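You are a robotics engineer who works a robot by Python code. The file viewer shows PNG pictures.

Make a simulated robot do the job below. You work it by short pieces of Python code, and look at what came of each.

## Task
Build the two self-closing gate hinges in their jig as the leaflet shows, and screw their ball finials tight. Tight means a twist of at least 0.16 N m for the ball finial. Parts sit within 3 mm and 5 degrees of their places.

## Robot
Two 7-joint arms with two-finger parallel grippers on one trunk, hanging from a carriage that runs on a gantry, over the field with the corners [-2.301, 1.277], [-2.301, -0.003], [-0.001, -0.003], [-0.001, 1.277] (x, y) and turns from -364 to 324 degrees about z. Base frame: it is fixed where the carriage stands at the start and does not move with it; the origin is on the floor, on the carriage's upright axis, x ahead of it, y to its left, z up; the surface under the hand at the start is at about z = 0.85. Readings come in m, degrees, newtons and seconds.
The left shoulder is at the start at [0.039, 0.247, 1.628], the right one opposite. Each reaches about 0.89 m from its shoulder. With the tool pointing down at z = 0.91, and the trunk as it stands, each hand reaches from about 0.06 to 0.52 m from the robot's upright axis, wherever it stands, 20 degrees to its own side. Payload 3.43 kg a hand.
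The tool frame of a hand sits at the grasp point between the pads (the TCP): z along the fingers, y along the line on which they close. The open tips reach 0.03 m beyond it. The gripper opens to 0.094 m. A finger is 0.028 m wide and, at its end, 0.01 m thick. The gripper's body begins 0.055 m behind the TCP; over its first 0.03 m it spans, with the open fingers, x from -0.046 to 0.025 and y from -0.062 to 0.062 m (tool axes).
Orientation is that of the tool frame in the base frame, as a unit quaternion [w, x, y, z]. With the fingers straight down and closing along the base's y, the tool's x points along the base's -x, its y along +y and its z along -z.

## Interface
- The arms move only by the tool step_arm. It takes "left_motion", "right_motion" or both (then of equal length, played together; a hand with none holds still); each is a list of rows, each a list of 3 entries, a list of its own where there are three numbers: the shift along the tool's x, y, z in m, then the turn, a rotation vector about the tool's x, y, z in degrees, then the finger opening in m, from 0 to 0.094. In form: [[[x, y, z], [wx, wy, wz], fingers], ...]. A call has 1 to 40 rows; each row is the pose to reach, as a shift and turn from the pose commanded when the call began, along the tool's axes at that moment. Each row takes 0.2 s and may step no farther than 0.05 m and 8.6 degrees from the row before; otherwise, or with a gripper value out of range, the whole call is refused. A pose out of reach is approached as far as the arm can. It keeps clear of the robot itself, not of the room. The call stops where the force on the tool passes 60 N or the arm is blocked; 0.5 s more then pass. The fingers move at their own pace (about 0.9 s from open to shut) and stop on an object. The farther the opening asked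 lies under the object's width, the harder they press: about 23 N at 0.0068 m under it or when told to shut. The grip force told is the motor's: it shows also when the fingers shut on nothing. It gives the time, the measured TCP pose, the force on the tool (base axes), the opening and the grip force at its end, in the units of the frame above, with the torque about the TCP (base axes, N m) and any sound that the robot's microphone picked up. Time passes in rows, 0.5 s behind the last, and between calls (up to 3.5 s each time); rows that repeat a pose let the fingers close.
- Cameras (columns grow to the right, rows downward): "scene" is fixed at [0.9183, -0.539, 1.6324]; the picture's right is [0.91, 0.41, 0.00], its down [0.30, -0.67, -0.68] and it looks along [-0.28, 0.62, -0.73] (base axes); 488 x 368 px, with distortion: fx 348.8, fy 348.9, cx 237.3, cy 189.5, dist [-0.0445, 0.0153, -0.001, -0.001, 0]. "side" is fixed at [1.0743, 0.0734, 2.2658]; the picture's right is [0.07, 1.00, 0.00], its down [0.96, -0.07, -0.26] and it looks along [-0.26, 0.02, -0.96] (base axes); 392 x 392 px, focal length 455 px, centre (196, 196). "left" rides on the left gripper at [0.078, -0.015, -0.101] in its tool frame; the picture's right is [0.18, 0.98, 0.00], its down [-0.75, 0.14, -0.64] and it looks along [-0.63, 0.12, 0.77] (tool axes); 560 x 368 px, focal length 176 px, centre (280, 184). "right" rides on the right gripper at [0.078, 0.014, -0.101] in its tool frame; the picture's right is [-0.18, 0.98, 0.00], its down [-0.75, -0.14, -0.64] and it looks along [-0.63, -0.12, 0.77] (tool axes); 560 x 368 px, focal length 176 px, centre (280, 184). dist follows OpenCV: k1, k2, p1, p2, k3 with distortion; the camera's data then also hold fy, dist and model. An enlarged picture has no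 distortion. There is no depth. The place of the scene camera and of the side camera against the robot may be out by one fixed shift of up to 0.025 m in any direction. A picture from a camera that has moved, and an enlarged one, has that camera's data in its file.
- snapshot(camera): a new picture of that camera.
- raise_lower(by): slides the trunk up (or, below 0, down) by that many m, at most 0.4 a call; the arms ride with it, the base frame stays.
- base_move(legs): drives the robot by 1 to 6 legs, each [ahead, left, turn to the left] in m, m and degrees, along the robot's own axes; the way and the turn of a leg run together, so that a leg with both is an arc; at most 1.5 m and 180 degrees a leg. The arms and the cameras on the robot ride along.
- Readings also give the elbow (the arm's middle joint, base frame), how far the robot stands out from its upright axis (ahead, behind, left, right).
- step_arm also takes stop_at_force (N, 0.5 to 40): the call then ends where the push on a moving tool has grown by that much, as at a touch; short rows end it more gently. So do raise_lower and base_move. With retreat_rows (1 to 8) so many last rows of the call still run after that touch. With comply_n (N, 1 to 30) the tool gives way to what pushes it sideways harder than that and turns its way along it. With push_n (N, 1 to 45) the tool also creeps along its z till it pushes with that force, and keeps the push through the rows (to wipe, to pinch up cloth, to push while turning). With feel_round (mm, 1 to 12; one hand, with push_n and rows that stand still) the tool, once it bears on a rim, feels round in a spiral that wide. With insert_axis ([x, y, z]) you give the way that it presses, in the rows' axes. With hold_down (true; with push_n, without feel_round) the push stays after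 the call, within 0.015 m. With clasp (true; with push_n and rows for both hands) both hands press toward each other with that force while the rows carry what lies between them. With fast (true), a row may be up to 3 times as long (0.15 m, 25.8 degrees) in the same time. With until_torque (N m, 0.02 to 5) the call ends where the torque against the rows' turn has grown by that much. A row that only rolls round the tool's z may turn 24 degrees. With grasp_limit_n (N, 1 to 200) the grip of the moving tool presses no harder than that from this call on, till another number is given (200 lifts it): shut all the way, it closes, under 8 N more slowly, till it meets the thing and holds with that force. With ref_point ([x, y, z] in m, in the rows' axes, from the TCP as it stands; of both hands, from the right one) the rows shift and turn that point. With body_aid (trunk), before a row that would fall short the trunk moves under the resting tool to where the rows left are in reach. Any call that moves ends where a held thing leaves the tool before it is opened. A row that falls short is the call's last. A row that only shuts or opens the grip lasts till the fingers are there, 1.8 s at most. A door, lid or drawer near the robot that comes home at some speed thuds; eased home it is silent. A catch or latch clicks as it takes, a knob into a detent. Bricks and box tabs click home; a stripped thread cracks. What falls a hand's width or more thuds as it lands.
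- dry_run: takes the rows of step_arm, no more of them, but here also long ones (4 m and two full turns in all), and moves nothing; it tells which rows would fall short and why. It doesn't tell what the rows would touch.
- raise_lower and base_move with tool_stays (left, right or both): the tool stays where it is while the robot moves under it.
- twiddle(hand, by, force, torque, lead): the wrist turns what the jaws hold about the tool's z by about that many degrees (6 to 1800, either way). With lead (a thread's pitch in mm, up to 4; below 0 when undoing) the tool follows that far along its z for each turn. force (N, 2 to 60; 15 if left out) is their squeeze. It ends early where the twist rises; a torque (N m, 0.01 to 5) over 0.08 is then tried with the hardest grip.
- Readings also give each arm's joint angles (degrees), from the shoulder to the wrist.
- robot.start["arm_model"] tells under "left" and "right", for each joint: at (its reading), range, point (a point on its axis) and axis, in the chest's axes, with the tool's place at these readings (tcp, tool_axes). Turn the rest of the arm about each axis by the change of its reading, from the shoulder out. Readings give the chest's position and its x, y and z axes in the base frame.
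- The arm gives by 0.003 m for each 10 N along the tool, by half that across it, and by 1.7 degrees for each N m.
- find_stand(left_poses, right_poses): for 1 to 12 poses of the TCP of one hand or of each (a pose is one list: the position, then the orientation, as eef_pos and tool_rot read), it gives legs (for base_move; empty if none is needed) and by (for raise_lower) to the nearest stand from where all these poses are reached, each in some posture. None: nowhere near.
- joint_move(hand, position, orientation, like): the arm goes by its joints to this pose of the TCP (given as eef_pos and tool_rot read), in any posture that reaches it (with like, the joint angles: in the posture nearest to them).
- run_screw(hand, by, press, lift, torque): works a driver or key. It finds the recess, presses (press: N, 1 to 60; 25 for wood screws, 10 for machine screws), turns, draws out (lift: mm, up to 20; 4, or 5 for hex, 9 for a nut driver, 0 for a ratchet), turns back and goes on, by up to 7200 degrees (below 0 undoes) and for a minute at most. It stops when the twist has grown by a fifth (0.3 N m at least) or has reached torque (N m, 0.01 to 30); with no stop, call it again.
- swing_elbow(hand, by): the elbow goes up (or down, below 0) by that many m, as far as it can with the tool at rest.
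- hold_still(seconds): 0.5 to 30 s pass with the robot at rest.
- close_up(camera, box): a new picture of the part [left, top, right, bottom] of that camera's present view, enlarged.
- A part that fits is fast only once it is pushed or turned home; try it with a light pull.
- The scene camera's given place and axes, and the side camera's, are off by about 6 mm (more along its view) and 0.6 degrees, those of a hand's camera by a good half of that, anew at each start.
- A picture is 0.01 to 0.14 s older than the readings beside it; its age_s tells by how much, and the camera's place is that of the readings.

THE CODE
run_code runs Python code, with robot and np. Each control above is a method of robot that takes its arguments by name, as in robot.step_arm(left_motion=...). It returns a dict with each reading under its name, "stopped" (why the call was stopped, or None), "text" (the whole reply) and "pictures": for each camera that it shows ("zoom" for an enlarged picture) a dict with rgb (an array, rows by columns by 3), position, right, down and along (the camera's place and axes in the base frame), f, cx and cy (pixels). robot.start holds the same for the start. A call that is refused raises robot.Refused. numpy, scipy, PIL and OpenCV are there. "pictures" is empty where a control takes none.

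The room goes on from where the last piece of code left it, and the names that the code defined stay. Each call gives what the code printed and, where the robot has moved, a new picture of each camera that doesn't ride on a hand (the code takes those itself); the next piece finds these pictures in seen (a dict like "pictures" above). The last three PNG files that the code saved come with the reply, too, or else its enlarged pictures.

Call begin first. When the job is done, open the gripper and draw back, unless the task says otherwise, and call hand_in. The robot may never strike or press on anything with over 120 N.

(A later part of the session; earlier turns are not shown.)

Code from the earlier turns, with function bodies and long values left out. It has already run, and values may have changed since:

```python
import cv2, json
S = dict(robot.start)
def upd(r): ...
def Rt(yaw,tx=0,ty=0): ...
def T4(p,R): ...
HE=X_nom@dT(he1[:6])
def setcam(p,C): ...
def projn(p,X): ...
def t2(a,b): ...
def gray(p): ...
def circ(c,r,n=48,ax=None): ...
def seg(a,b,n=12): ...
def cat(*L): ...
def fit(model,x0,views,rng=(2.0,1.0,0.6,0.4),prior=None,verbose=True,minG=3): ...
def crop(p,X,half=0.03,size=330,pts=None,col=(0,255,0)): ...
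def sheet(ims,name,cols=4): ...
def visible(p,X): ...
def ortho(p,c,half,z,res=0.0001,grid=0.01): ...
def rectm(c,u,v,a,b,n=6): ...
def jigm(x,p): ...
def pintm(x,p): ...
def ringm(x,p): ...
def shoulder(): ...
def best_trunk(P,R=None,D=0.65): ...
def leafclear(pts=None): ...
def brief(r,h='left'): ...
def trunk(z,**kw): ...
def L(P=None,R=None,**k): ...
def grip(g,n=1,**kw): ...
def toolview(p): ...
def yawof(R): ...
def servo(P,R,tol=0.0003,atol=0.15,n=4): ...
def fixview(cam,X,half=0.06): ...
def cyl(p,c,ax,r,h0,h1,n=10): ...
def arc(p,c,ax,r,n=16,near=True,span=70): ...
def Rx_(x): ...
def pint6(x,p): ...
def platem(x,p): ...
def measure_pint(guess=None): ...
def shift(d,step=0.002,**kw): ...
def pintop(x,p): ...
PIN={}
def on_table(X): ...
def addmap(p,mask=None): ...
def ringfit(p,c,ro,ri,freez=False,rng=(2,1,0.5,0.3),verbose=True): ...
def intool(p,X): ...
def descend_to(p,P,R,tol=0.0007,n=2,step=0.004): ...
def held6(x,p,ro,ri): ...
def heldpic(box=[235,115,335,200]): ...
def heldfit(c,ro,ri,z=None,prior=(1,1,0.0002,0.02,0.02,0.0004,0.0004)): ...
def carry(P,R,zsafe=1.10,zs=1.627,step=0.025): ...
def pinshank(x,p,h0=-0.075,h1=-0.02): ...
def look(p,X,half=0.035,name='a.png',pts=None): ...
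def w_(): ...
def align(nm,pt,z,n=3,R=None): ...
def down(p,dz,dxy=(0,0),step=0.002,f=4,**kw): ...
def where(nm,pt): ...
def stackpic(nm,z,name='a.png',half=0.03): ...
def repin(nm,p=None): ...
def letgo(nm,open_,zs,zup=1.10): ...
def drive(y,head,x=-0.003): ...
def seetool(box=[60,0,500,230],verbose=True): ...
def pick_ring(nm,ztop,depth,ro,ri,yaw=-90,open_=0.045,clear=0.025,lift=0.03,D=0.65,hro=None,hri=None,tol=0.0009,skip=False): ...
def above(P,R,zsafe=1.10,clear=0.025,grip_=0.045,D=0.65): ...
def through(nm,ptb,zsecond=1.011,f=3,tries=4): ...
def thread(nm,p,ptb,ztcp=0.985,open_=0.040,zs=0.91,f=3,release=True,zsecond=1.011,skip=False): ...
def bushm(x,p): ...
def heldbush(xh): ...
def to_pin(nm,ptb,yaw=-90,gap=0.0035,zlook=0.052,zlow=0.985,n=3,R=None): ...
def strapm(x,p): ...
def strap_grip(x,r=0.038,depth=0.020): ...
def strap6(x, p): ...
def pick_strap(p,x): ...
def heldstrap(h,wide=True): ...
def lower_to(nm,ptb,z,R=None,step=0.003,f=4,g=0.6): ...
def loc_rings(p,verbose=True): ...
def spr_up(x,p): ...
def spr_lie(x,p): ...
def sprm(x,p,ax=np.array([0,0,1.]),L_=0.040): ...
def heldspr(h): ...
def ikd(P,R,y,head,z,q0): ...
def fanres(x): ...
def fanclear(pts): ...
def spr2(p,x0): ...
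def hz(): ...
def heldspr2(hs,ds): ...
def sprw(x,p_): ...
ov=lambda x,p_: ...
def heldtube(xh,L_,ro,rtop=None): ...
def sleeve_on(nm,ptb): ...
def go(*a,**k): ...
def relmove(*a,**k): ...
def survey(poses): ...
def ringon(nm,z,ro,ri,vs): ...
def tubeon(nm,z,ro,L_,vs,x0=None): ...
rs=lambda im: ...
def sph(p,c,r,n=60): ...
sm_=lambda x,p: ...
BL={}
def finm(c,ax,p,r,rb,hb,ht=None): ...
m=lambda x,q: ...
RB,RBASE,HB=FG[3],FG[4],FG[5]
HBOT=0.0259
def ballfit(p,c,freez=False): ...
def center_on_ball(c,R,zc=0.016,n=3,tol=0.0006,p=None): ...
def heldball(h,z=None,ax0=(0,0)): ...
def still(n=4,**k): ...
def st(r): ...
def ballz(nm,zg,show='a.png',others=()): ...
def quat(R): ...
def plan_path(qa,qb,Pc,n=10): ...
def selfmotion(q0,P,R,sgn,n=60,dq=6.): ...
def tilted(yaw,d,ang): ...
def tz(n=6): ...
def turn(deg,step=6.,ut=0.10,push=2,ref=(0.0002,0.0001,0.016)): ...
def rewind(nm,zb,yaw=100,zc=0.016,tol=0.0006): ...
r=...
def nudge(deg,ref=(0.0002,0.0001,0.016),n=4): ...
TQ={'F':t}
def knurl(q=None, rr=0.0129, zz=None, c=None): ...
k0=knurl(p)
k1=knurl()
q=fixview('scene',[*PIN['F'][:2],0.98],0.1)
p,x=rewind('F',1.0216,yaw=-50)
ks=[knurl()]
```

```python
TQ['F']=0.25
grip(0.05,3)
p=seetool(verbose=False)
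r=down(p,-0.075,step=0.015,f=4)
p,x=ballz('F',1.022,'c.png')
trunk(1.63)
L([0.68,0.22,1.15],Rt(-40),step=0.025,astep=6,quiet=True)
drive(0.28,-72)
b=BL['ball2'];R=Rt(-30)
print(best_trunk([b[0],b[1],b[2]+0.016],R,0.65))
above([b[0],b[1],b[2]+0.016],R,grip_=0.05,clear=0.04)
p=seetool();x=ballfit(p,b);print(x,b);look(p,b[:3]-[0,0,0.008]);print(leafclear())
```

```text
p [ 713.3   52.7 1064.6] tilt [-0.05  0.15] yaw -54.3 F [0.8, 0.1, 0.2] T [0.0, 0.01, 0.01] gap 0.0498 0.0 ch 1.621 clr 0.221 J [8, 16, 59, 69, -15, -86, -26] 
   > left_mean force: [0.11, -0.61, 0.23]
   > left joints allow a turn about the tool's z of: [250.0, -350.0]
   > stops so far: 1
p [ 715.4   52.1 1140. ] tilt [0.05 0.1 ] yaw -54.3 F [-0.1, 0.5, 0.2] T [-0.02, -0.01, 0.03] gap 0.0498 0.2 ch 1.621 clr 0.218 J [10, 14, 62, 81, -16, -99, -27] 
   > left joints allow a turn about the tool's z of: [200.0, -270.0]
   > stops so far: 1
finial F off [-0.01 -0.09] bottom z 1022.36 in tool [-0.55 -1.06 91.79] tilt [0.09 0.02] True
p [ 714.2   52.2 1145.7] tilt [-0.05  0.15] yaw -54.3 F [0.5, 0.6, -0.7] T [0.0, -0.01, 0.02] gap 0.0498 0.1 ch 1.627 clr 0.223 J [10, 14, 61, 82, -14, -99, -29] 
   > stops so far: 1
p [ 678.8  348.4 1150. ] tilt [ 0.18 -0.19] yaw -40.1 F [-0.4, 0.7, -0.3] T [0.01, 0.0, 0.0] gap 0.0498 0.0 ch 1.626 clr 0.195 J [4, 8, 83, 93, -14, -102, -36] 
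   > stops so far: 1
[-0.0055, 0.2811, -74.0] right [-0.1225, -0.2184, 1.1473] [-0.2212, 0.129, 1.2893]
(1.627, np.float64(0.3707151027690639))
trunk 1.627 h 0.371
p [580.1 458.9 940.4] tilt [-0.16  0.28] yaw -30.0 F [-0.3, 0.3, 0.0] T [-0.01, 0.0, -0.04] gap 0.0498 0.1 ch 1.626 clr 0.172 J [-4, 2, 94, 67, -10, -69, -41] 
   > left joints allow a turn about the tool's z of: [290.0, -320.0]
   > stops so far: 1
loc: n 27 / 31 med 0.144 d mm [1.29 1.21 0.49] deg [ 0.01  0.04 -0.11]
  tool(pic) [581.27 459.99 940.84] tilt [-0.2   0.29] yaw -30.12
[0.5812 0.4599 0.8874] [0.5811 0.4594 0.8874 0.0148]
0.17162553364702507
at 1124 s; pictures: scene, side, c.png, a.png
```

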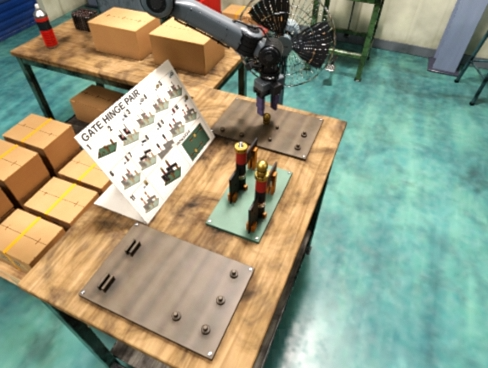

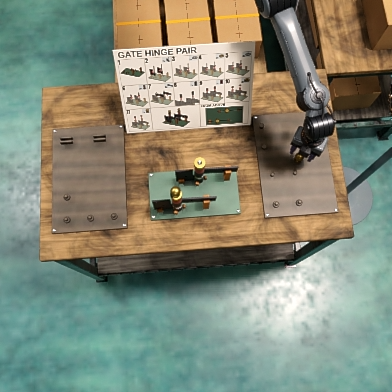

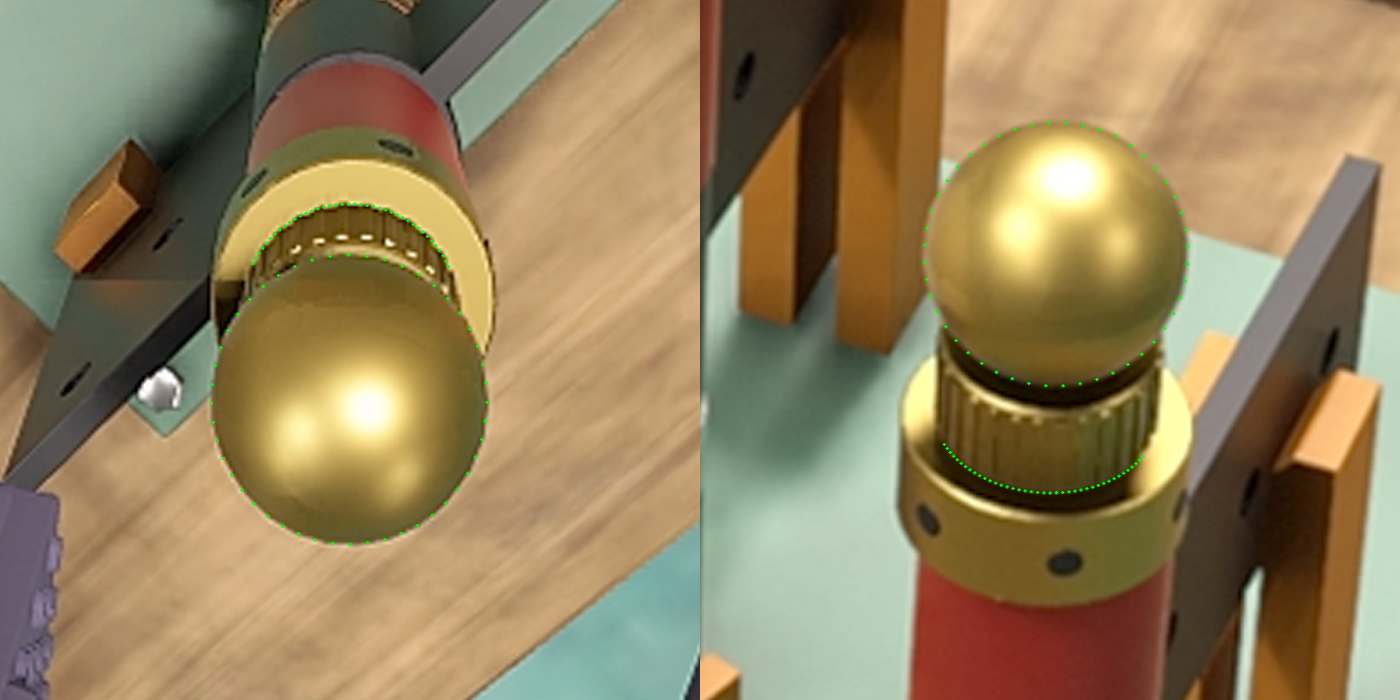

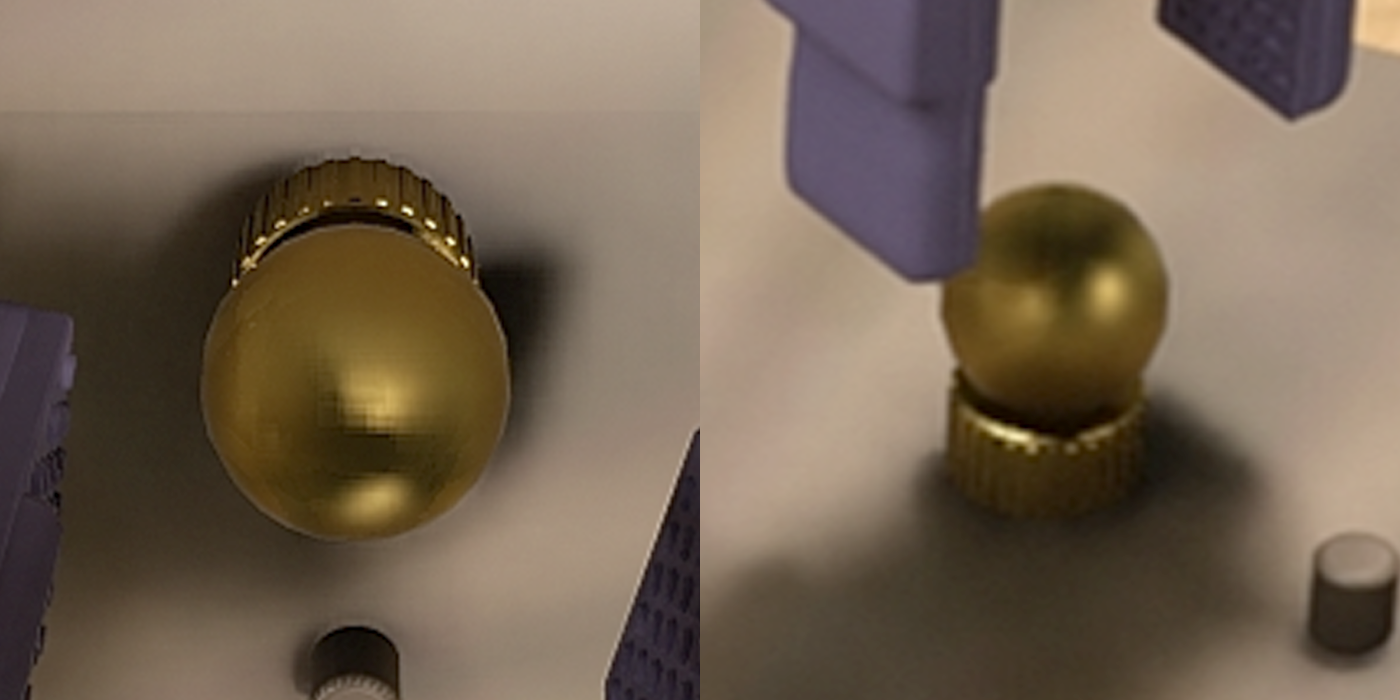

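```python
R=Rt(-30)
r=relmove(p['T'],T4([x[0],x[1],b[2]+0.016],R),step=0.004,stop_at_force=4);assert not r['stopped']
h=np.array([0.0008,0,0.015])
for i in range(4):
    x0,_,im0=heldball(h);h=x0[:3];e=h[:2]-[0.0008,0.0001]
    if np.abs(e).max()<0.0006 or i==3: break
    upd(robot.step_arm(left_motion=[[[float(e[0]*0.8),float(e[1]*0.8),0],[0,0,0],0.05]]*2))
assert np.abs(e).max()<0.0015 and abs(h[2]-0.015)<0.003
grip(0.0,2)
x1,_,im1=heldball(x0)
shift([0,0,0.03],step=0.003,hold=3)
xb,ptb,im2=heldball(x1)
sheet([im0,im1,im2],'b.png')
```

```text
p [581.6 458.2 906.5] tilt [-0.16  0.28] yaw -30.0 F [0.1, -0.1, 0.5] T [0.0, -0.01, -0.01] gap 0.0498 0.1 ch 1.626 clr 0.176 J [-4, 6, 93, 56, -8, -62, -42] 
   > left joints allow a turn about the tool's z of: [330.0, -310.0]
   > stops so far: 1
held ball [ 1.91  0.4  18.19] tilt [-0.2  -6.78] bottom [-1.15  0.49 43.91]
held ball [ 1.69  1.22 18.15] tilt [ 4.92 -3.27] bottom [ 0.22 -1.   43.92]
held ball [ 2.41 -0.25 16.89] tilt [-2.42 -5.52] bottom [-0.08  0.84 42.65]
held ball [ 1.97 -0.27 16.06] tilt [ 0.57 -1.18] bottom [ 1.44 -0.53 41.95]
p [578.9 460.1 905.8] tilt [ 0.11 -0.03] yaw -29.8 F [0.5, -0.3, 0.5] T [0.03, -0.01, -0.01] gap 0.0279 22.9 ch 1.626 clr 0.175 J [-5, 6, 94, 56, -9, -62, -42] 
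   > left_mean force: [0.0, -0.06, 0.15]
   > left joints allow a turn about the tool's z of: [330.0, -310.0]
   > stops so far: 1
held ball [ 1.15 -0.14 16.19] tilt [-0.37  1.99] bottom [ 2.05  0.03 42.08]
p [578.8 460.2 935.6] tilt [ 0.11 -0.03] yaw -29.8 F [-0.8, 0.3, -1.7] T [0.03, -0.03, 0.02] gap 0.0279 22.9 ch 1.626 clr 0.171 J [-4, 2, 95, 65, -10, -68, -41] 
   > left_mean force: [0.11, 0.08, -1.22]
   > left joints allow a turn about the tool's z of: [290.0, -320.0]
   > stops so far: 1
held ball [ 3.66 -0.66 11.2 ] tilt [-1.94 -5.89] bottom [ 1.    0.21 36.95]
at 1132 s; pictures: scene, side, b.png
```

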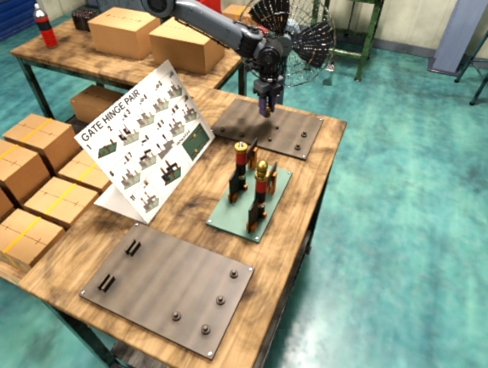

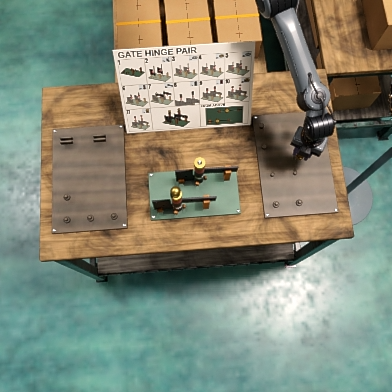

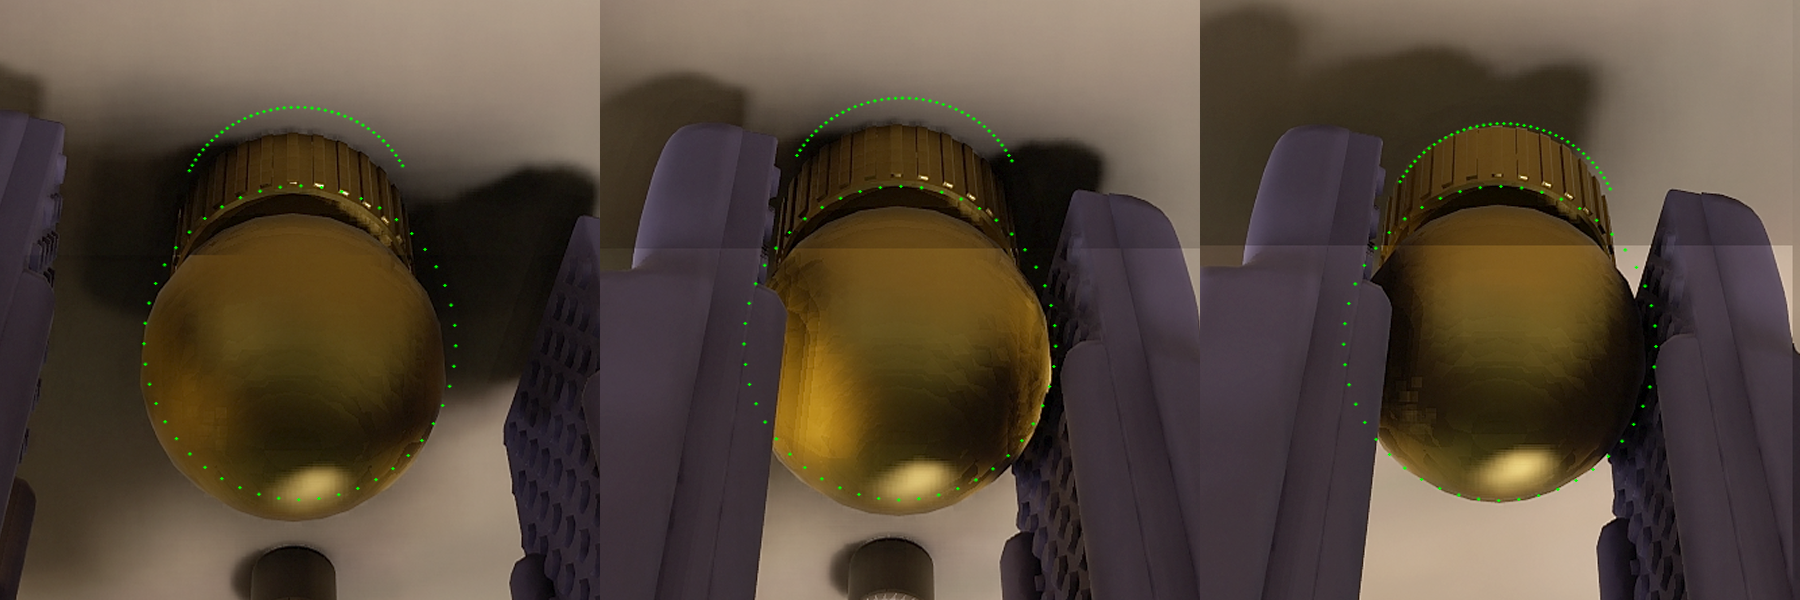

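```python
L([0.66,0.36,1.13],Rt(-30),step=0.02,astep=5,hold=1)
z=heldpic([230,95,345,200])
for h0 in ([-0.002,0,0.018],[0,0,0.017],[-0.001,0,0.019]):
    xs=fit(lambda x,q:sph(q,x[:3],RB),h0,[z],rng=(3,2,1,0.5),prior=[1,1,0.002])
    xb,ptb,im2=heldball(xs,z)
sheet([im2],'b.png')
```

```text
p [ 660.4  359.2 1130.3] tilt [0. 0.] yaw -30.3 F [-0.4, 0.6, -1.4] T [0.04, -0.04, 0.0] gap 0.0279 22.5 ch 1.626 clr 0.188 J [2, 5, 83, 94, -7, -99, -32] 
   > left joints allow a turn about the tool's z of: [190.0, -260.0]
   > stops so far: 1
fit [-1.34  0.07 16.9 ] med 0.05 n 59
held ball [-1.34  0.11 16.88] tilt [ 0.26 -0.76] bottom [-1.68 -0.01 42.78]
fit [-1.31  0.06 16.86] med 0.045 n 59
held ball [-1.33  0.11 16.87] tilt [ 0.26 -0.76] bottom [-1.68 -0.01 42.77]
fit [-1.33  0.07 16.89] med 0.053 n 59
held ball [-1.34  0.11 16.88] tilt [ 0.26 -0.76] bottom [-1.68 -0.01 42.78]
at 1135 s; pictures: scene, side, b.png
```

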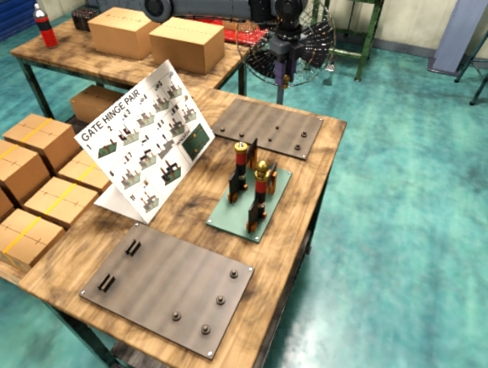

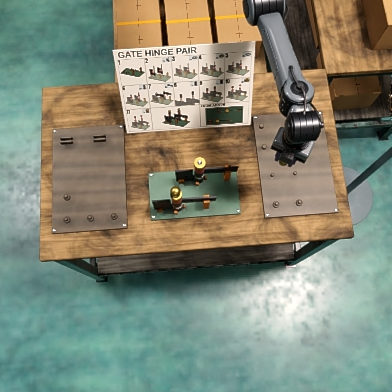

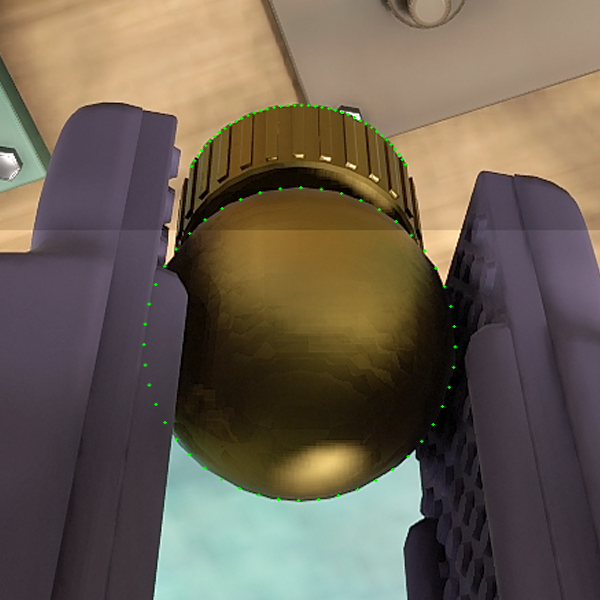

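```python
ptb=np.array([-0.0019,0.0001,0.0438]);ref2=(-0.0019,0.0001,0.018)
drive(0.20,-72)
L([0.635,0.18,1.135],Rt(35),step=0.02,astep=6,quiet=True)
p=to_pin('N',ptb,yaw=100,gap=0.004,zlook=0.045,zlow=1.05)
look(p,p['w']);print(leafclear(),S['left_joint angles'])
xb,_,im2=heldball(xb)
```

```text
p [ 663.4  275.7 1128.7] tilt [ 0.11 -0.03] yaw -30.3 F [0.0, -0.3, -1.9] T [0.01, 0.0, -0.03] gap 0.0279 23.5 ch 1.627 clr 0.189 J [2, 5, 83, 94, -7, -99, -32] 
   > stops so far: 1
[-0.0051, 0.1997, -74.3] right [-0.1205, -0.3001, 1.1469] [-0.2177, 0.0436, 1.2877]
p [ 623.9  125.8 1121.4] tilt [ 0.35 -0.29] yaw 100.4 F [0.4, 0.2, -1.0] T [-0.02, 0.01, 0.02] gap 0.0279 23.0 ch 1.627 clr 0.190 J [-4, 8, 43, 95, 52, -101, 80] 
   > left joints allow a turn about the tool's z of: [340.0, -110.0]
   > stops so far: 1
  pin N moved [ 0.18 -0.07 -0.  ] True
  align err [0.01 1.12 0.18] [ 0.1  -0.46  0.13] True
  align err [-0.57 -0.1  -0.34] [-0.12  0.03  0.14] True
  align err [-0.4  -0.11 -0.24] [-0.12 -0.01  0.13] True
  align err [-0.46 -0.14 -0.25] [-0.12 -0.01  0.13] True
0.18688170085865613 [0.8, 4.6, 47.8, 87.9, 50.1, -93.0, 75.9]
held ball [-1.32  0.12 16.87] tilt [ 0.33 -0.55] bottom [-1.57 -0.03 42.76]
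at 1145 s; pictures: scene, side, c.png, a.png
```

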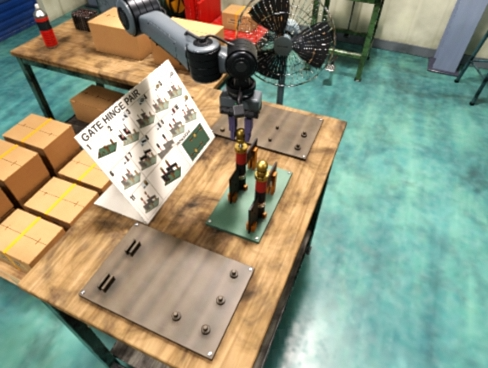

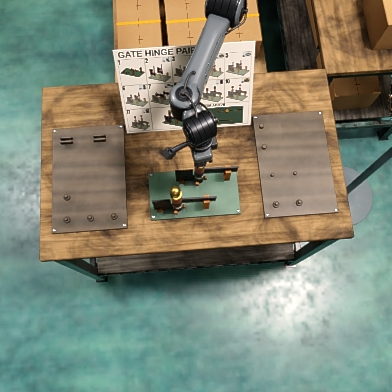

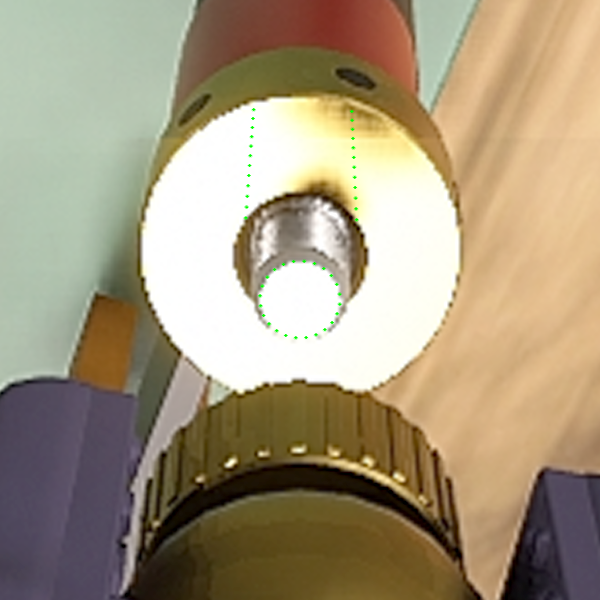

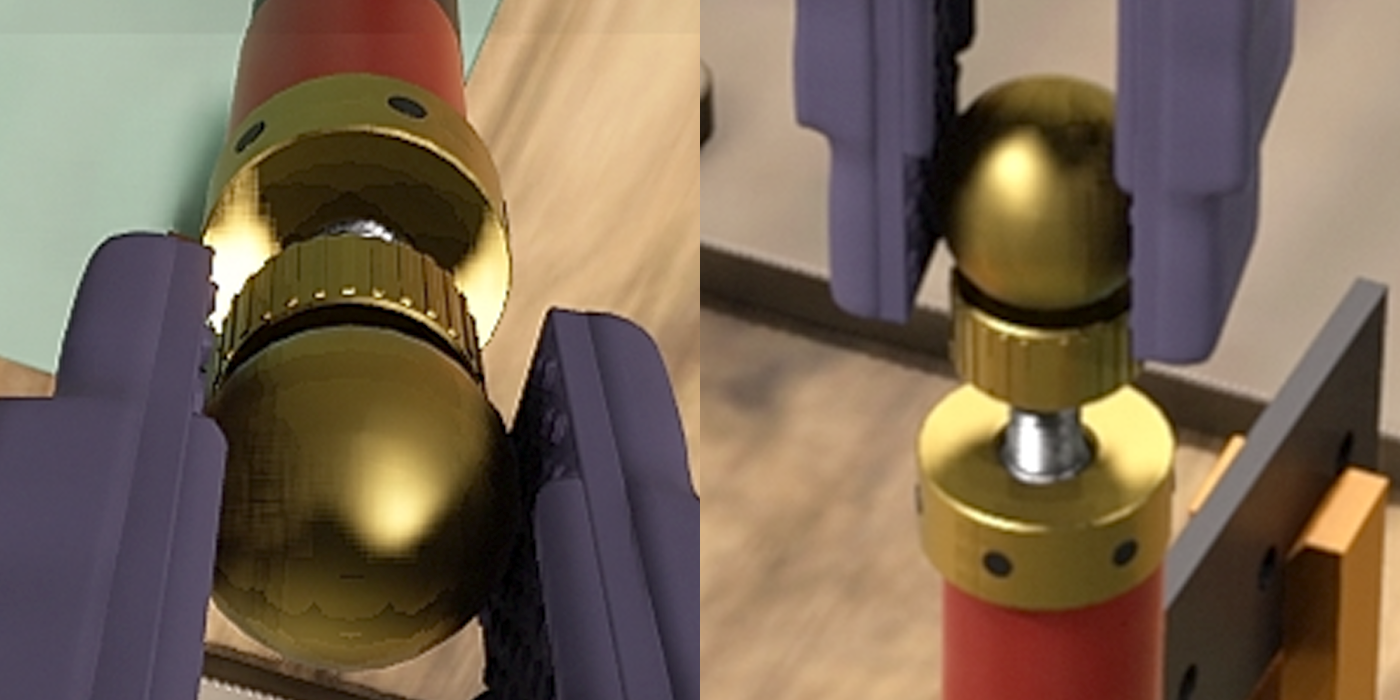

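```python
r=down(p,0.014,p['e'][:2]*0.6,step=0.0006,f=3)
p=where('N',ptb)
r=still(8,push_n=3);st(r)
p=where('N',ptb);look(p,p['w'])
xb2,_,im=heldball(xb)
```

```text
p [ 624.5  125.8 1072.5] tilt [-0.1   0.24] yaw 99.8 F [0.7, 0.1, -2.9] T [-0.03, 0.07, 0.0] gap 0.0279 23.3 ch 1.627 clr 0.187 J [2, 4, 50, 86, 49, -91, 75] | STOP stopped in row 19 (left hand): the force on the tool changed by as much as was asked; the commanded pose now lies on the row's line, as far along as the tool got
   > left joints allow a turn about the tool's z of: [360.0, -130.0]
   > stops so far: 1
   > stopped in row 19 (left hand): the force on the tool changed by as much as was asked; the commanded pose now lies on the row's line, as far along as the tool got
  part at [-0.35  0.5 ] z 1028.3 tcp z 1072.1 True
p [ 624.3  125.8 1072.5] yaw 99.8 tilt [-0.01  0.16] F [0.29, -0.75, 1.77] T [-0.03, 0.04, 0.03] gap 0.0279 23.3 J [2, 4, 50, 86, 49, -91, 75] None
   > left joints allow a turn about the tool's z of: [360.0, -130.0]
   > stops so far: 1
  part at [-0.46  0.49] z 1028.3 tcp z 1072.1 True
held ball [-1.29  0.11 16.89] tilt [-0.1  -0.15] bottom [-1.36  0.15 42.79]
at 1151 s; pictures: scene, side, a.png
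```

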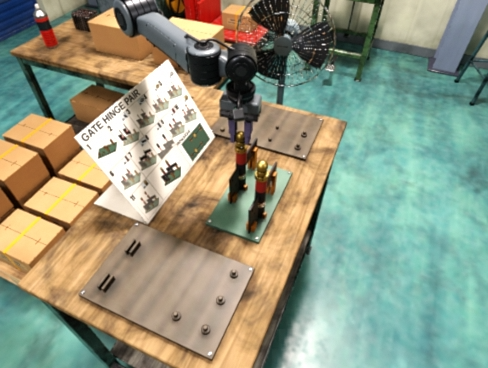

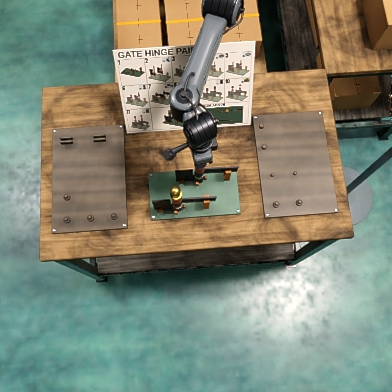

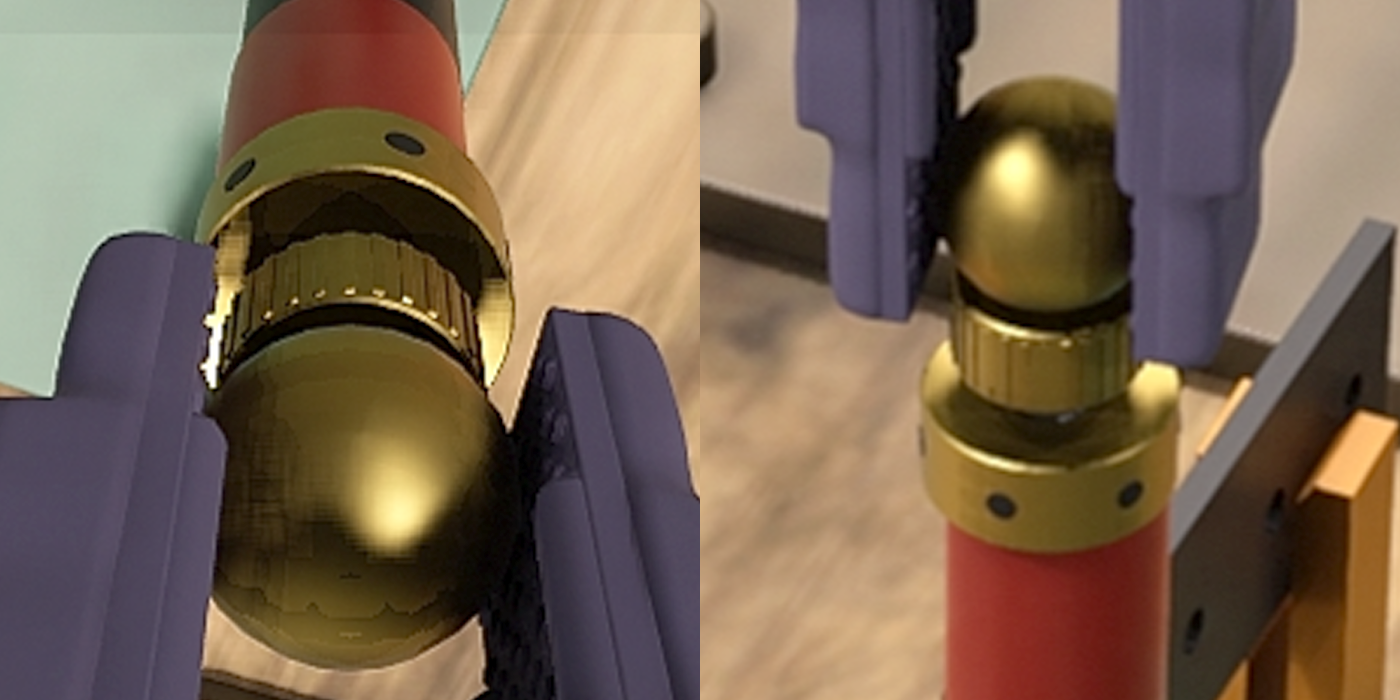

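```python
r,d=turn(180,ref=(-0.0017,0.0001,0.018));tot=d
p=where('N',ptb)
if not r['stopped']:
    for k in range(2):
        p,x=rewind('N',1.0283-tot/360*0.0015)
        grip(0.0,2)
        r,d=turn(180);tot+=d
        if r['stopped'] or d<175: break
print(tot)
p,x=rewind('N',1.0283-tot/360*0.0015)
p,x=ballz('N',x[2]-HBOT)
```

```text
p [ 623.1  129.7 1071.7] yaw -80.2 tilt [0.24 0.1 ] F [0.3, 0.0, 2.8] T [0.02, -0.02, 0.02] gap 0.0279 22.8 J [1, 2, 66, 89, -34, -90, -38] None
   > left joints allow a turn about the tool's z of: [180.0, -310.0]
   > stops so far: 1
  turned 180.0
  part at [-0.67  0.43] z 1027.6 tcp z 1071.4 True
p [ 623.1  129.5 1071.7] tilt [0.24 0.1 ] yaw -80.2 F [-0.2, 1.1, -0.2] T [0.0, 0.03, 0.01] gap 0.0477 0.0 ch 1.627 clr 0.183 J [1, 2, 66, 89, -34, -90, -38] 
   > left_mean force: [0.19, 0.2, -0.31]
   > left joints allow a turn about the tool's z of: [180.0, -310.0]
   > stops so far: 1
finial N off [-0.23  0.37] bottom z 1027.17 in tool [ 2.18 -0.51 17.04] tilt [ 0.12 -0.17] True
finial N off [-0.25  0.46] bottom z 1027.09 in tool [ 0.5  -0.04 16.  ] tilt [-0.1   0.31] True
p [ 624.1  128.1 1068.7] tilt [-0.11  0.4 ] yaw 99.7 F [0.1, 0.7, -0.1] T [-0.02, 0.03, -0.02] gap 0.028 22.9 ch 1.627 clr 0.187 J [3, 4, 50, 85, 53, -90, 72] 
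   > left_mean force: [-0.04, 0.01, -0.15]
   > left joints allow a turn about the tool's z of: [360.0, -130.0]
   > stops so far: 1
p [ 623.5  126.9 1067.9] yaw -79.9 tilt [0.29 0.35] F [1.9, -0.2, -0.9] T [0.03, -0.24, 0.03] gap 0.0278 23.4 J [0, 2, 65, 88, -32, -90, -39] None
   > left joints allow a turn about the tool's z of: [180.0, -310.0]
   > stops so far: 1
  turned 179.6
p [ 623.5  126.8 1067.9] tilt [0.21 0.42] yaw -80.0 F [0.8, 0.3, 0.7] T [0.02, 0.02, -0.02] gap 0.0479 0.1 ch 1.627 clr 0.183 J [0, 2, 65, 88, -32, -90, -39] 
   > left_mean force: [0.36, -0.38, 0.15]
   > left joints allow a turn about the tool's z of: [180.0, -310.0]
   > stops so far: 1
finial N off [-0.28  0.41] bottom z 1026.38 in tool [ 0.62 -0.41 15.39] tilt [0.06 0.06] True
p [ 623.5  128.5 1067.9] tilt [0.07 0.09] yaw 100.0 F [1.2, 0.5, -0.1] T [0.05, -0.03, -0.02] gap 0.028 22.9 ch 1.627 clr 0.188 J [4, 4, 50, 85, 55, -89, 69] 
   > left_mean force: [0.31, -0.08, 0.02]
   > left joints allow a turn about the tool's z of: [360.0, -130.0]
   > stops so far: 1
p [ 623.9  127.6 1067.2] yaw -80.2 tilt [0.06 0.25] F [0.9, 0.4, 0.3] T [0.01, -0.13, 0.01] gap 0.028 22.8 J [0, 2, 65, 88, -30, -90, -40] None
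   > left joints allow a turn about the tool's z of: [240.0, -360.0]
   > stops so far: 1
  turned 180.2
539.7493656330746
p [ 623.   127.2 1067.5] tilt [0.13 0.34] yaw -80.2 F [0.4, -0.8, -0.3] T [0.04, 0.01, 0.03] gap 0.0482 0.1 ch 1.627 clr 0.183 J [0, 2, 64, 88, -30, -90, -40] 
   > left_mean force: [0.54, -0.01, -0.25]
   > left joints allow a turn about the tool's z of: [240.0, -360.0]
   > stops so far: 1
finial N off [-0.29  0.56] bottom z 1025.42 in tool [-0.73 -0.02 16.47] tilt [ 0.29 -0.01] True
finial N off [-0.27  0.53] bottom z 1025.44 in tool [ 0.56  0.24 14.85] tilt [-0.27  0.25] True
finial N off [-0.27  0.51] bottom z 1025.47 in tool [ 0.57  0.23 14.84] tilt [-0.27  0.26] True
at 1192 s; pictures: scene, side, a.png
```

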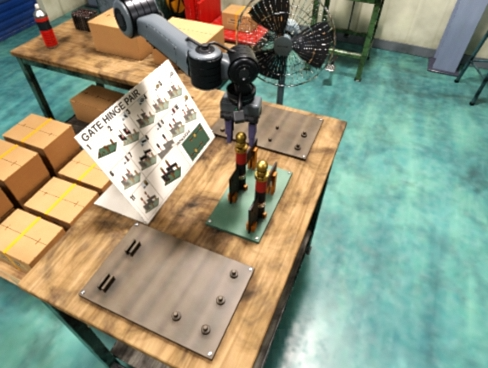

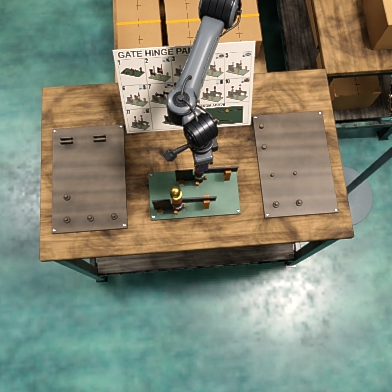

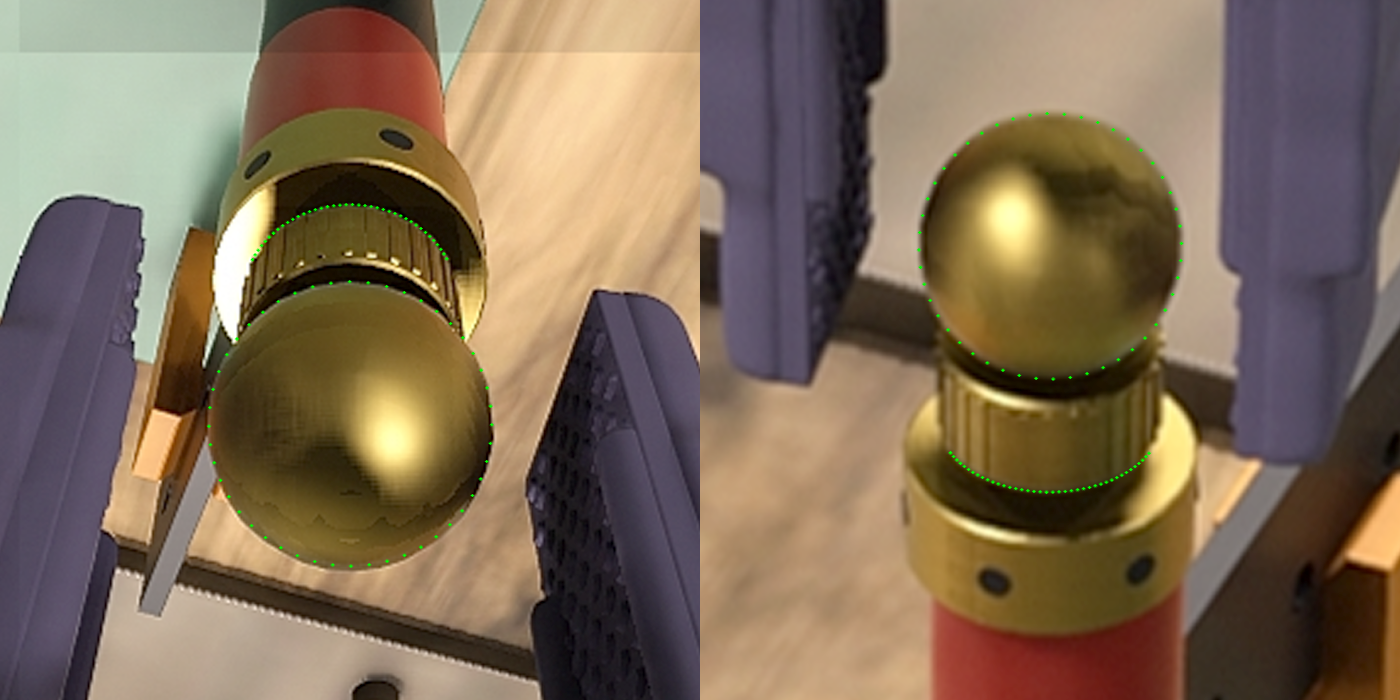

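```python
for k in range(6):
    if k: p,x=rewind('N',max(1.022,1.0278-tot/360*0.0015))
    grip(0.0,2)
    r,d=turn(180);tot+=d
    if r['stopped'] or d<175: break
print(tot);tz(3)
p=seetool(verbose=False);look(p,[*PIN['N'][:2],1.03]);print(p['T'][:3,3])
```

```text
p [ 623.3  127.7 1066.1] tilt [-0.19  0.31] yaw 99.8 F [1.1, 0.5, -0.7] T [-0.02, 0.03, 0.0] gap 0.0277 23.1 ch 1.627 clr 0.188 J [4, 4, 50, 84, 57, -89, 67] 
   > left_mean force: [0.4, 0.23, -0.08]
   > left joints allow a turn about the tool's z of: [360.0, -140.0]
   > stops so far: 1
p [ 623.4  127.8 1065.4] yaw -80.0 tilt [0.13 0.34] F [2.5, 0.3, -0.1] T [0.09, -0.2, 0.02] gap 0.0277 23.3 J [0, 2, 64, 88, -28, -90, -42] None
   > left joints allow a turn about the tool's z of: [240.0, -360.0]
   > stops so far: 1
  turned 179.8
p [ 623.6  127.9 1065.4] tilt [-0.35  0.29] yaw -80.0 F [-0.6, 0.7, 0.9] T [-0.01, 0.01, 0.01] gap 0.048 0.0 ch 1.627 clr 0.183 J [1, 2, 65, 88, -28, -90, -42] 
   > left_mean force: [0.69, -0.11, -0.07]
   > left joints allow a turn about the tool's z of: [240.0, -360.0]
   > stops so far: 1
finial N off [-0.37  0.56] bottom z 1024.60 in tool [-0.44 -0.43 14.84] tilt [-0.48  0.29] True
finial N off [-0.32  0.51] bottom z 1024.68 in tool [ 0.13  0.46 15.69] tilt [0.14 0.01] True
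p [ 622.8  128.7 1066.2] tilt [0.16 0.01] yaw 99.7 F [0.7, 0.0, -0.8] T [0.09, -0.07, -0.01] gap 0.0278 22.6 ch 1.627 clr 0.189 J [4, 4, 50, 84, 58, -89, 65] 
   > left_mean force: [-0.11, -0.14, 0.05]
   > left joints allow a turn about the tool's z of: [360.0, -200.0]
   > stops so far: 1
p [ 623.   128.3 1066.4] yaw -80.3 tilt [ 0.09 -0.07] F [0.7, 0.4, 0.6] T [0.04, -0.07, 0.0] gap 0.0278 23.3 J [0, 1, 64, 88, -28, -90, -43] None
   > left joints allow a turn about the tool's z of: [240.0, -360.0]
   > stops so far: 1
  turned 180.0
p [ 622.9  128.2 1066.4] tilt [ 0.18 -0.15] yaw -80.3 F [-0.2, 0.1, -0.1] T [-0.01, 0.02, 0.0] gap 0.0476 0.0 ch 1.627 clr 0.182 J [0, 1, 64, 88, -28, -90, -43] 
   > left_mean force: [0.19, -0.31, 0.19]
   > left joints allow a turn about the tool's z of: [240.0, -360.0]
   > stops so far: 1
finial N off [-0.34  0.39] bottom z 1024.14 in tool [ 0.35  0.25 15.77] tilt [0.34 0.08] True
p [ 623.1  128.2 1066.3] tilt [ 0.25 -0.06] yaw 100.3 F [1.0, 0.8, -0.6] T [0.0, -0.01, 0.01] gap 0.0279 23.2 ch 1.627 clr 0.189 J [5, 4, 50, 83, 60, -88, 64] 
   > left_mean force: [0.22, 0.33, -0.19]
   > left joints allow a turn about the tool's z of: [360.0, -200.0]
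   > stops so far: 1
p [ 623.7  127.8 1064.5] yaw -80.0 tilt [ 0.1  -0.24] F [0.1, -2.0, 2.8] T [-0.08, 0.05, 0.01] gap 0.0279 23.5 J [1, 1, 64, 88, -27, -89, -44] None
   > left joints allow a turn about the tool's z of: [240.0, -360.0]
   > stops so far: 1
  turned 180.3
p [ 622.4  127.8 1064.9] tilt [ 0.09 -0.07] yaw -79.8 F [0.8, 0.5, -0.6] T [-0.01, -0.02, 0.0] gap 0.0479 0.1 ch 1.627 clr 0.182 J [0, 1, 64, 89, -26, -89, -43] 
   > left_mean force: [0.05, -0.5, 1.35]
   > left joints allow a turn about the tool's z of: [240.0, -360.0]
   > stops so far: 1
finial N off [-0.45  0.59] bottom z 1023.19 in tool [-0.62 -0.86 15.92] tilt [0.22 0.1 ] True
finial N off [-0.35  0.39] bottom z 1023.38 in tool [-0.12  0.3  15.73] tilt [0.16 0.17] True
p [ 623.6  128.3 1063.8] tilt [-0.01  0.16] yaw 99.9 F [-0.1, 0.2, -0.7] T [-0.04, 0.01, -0.04] gap 0.0279 23.1 ch 1.627 clr 0.190 J [5, 4, 50, 83, 60, -88, 63] 
   > left_mean force: [-0.15, -0.25, 0.08]
   > left joints allow a turn about the tool's z of: [360.0, -200.0]
   > stops so far: 1
p [ 623.9  128.  1063.9] yaw -80.3 tilt [-0.07 -0.09] F [-0.6, -0.4, 3.5] T [0.06, 0.03, 0.0] gap 0.0279 23.8 J [1, 1, 64, 88, -26, -90, -45] None
   > left joints allow a turn about the tool's z of: [240.0, -360.0]
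   > stops so far: 1
  turned 180.2
p [ 623.4  126.5 1062.8] tilt [-0.15 -0.18] yaw -80.3 F [1.0, 1.1, 0.2] T [-0.01, -0.02, -0.01] gap 0.0476 0.1 ch 1.627 clr 0.182 J [0, 1, 64, 88, -26, -89, -45] 
   > left_mean force: [-0.3, -0.37, 0.82]
   > left joints allow a turn about the tool's z of: [240.0, -360.0]
   > stops so far: 1
finial N off [-0.34  0.45] bottom z 1022.64 in tool [-0.39  0.32 15.26] tilt [-0.05 -0.1 ] True
p [ 624.   128.4 1064.7] tilt [-0.09  0.07] yaw 100.3 F [0.0, 0.1, -0.1] T [0.01, 0.0, 0.02] gap 0.028 22.9 ch 1.627 clr 0.190 J [6, 4, 51, 82, 61, -88, 62] 
   > left_mean force: [-0.07, 0.1, -0.08]
   > left joints allow a turn about the tool's z of: [360.0, -200.0]
   > stops so far: 1
p [ 622.9  126.4 1062.8] yaw -61.8 tilt [ 0.35 -0.08] F [0.3, 0.2, 1.1] T [-0.02, -0.04, -0.12] gap 0.0281 23.4 J [0, 0, 62, 89, -16, -89, -34] stopped in row 29 (left hand): the torque grew by the amount asked; the commanded pose is now the measured one
   > left joints allow a turn about the tool's z of: [260.0, -360.0]
   > stops so far: 1
   > stopped in row 29 (left hand): the torque grew by the amount asked; the commanded pose is now the measured one
  turned 162.2
1422.2353252655075
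  torque mean [ 0.     0.    -0.113] sd 0.009 F [ 0.6  -0.21 -0.07]
[0.6235 0.1272 1.0631]
at 1256 s; pictures: scene, side, a.png
```

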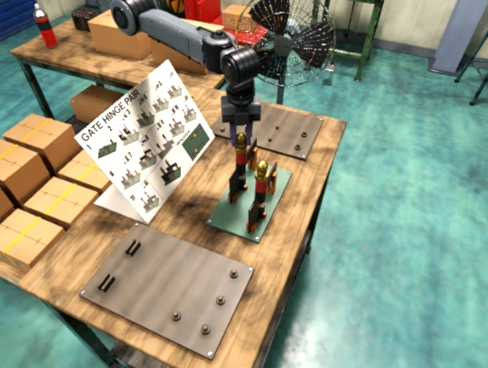

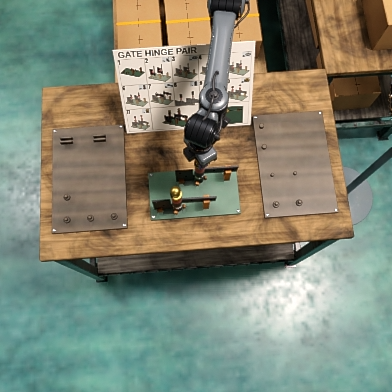

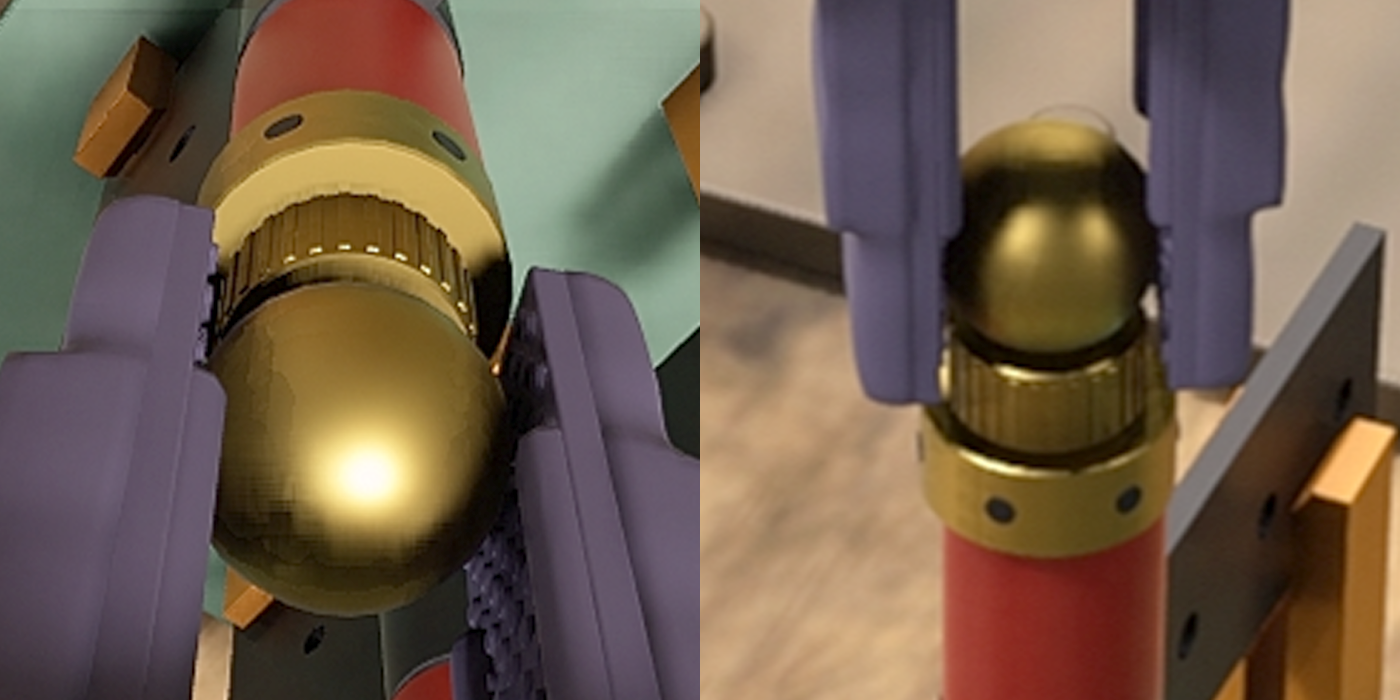

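```python
ks=[knurl()]
for k in range(8):
    t=nudge(2,n=3)
    if k%2: ks.append(knurl())
    if t>0.245: break
ks.append(knurl())
sheet(ks,'a.png',1)
print([k for k in S if not k.startswith(('left_','right_','stopped'))])
```

```text
yaw -63.2 Tz [0.13, 0.12, 0.08, 0.07] mean 0.100 F [0.75, -0.59, -0.09] gap 0.0281 []
yaw -65.5 Tz [0.17, 0.17, 0.15, 0.15] mean 0.160 F [1.28, -0.27, 0.11] gap 0.0281 []
yaw -67.3 Tz [0.18, 0.15, 0.14, 0.2] mean 0.167 F [0.95, -0.26, -0.04] gap 0.0281 []
yaw -69.5 Tz [0.19, 0.18, 0.19, 0.12] mean 0.170 F [1.2, -0.71, 2.7] gap 0.0281 []
yaw -71.1 Tz [0.22, 0.21, 0.17, 0.22] mean 0.205 F [0.96, -0.46, 0.41] gap 0.0281 []
yaw -73.2 Tz [0.27, 0.22, 0.22, 0.18] mean 0.222 F [1.43, -0.01, 0.14] gap 0.0281 []
yaw -74.9 Tz [0.24, 0.27, 0.17, 0.27] mean 0.238 F [1.59, 0.43, -0.15] gap 0.028 []
yaw -76.9 Tz [0.3, 0.26, 0.29, 0.23] mean 0.270 F [0.87, 0.04, -0.15] gap 0.028 []
['text', 'time', 'trunk travel left (down, up)', 'robot x, y, heading', 'stands out', 'chest position', 'chest axes', 'pictures', 'arm_model', "left joints allow a turn about the tool's z of", 'left hand out of reach, approached as far as the arm can', 'fingers rolled', 'strokes', 'stops so far']
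at 1274 s; pictures: scene, side, a.png
```

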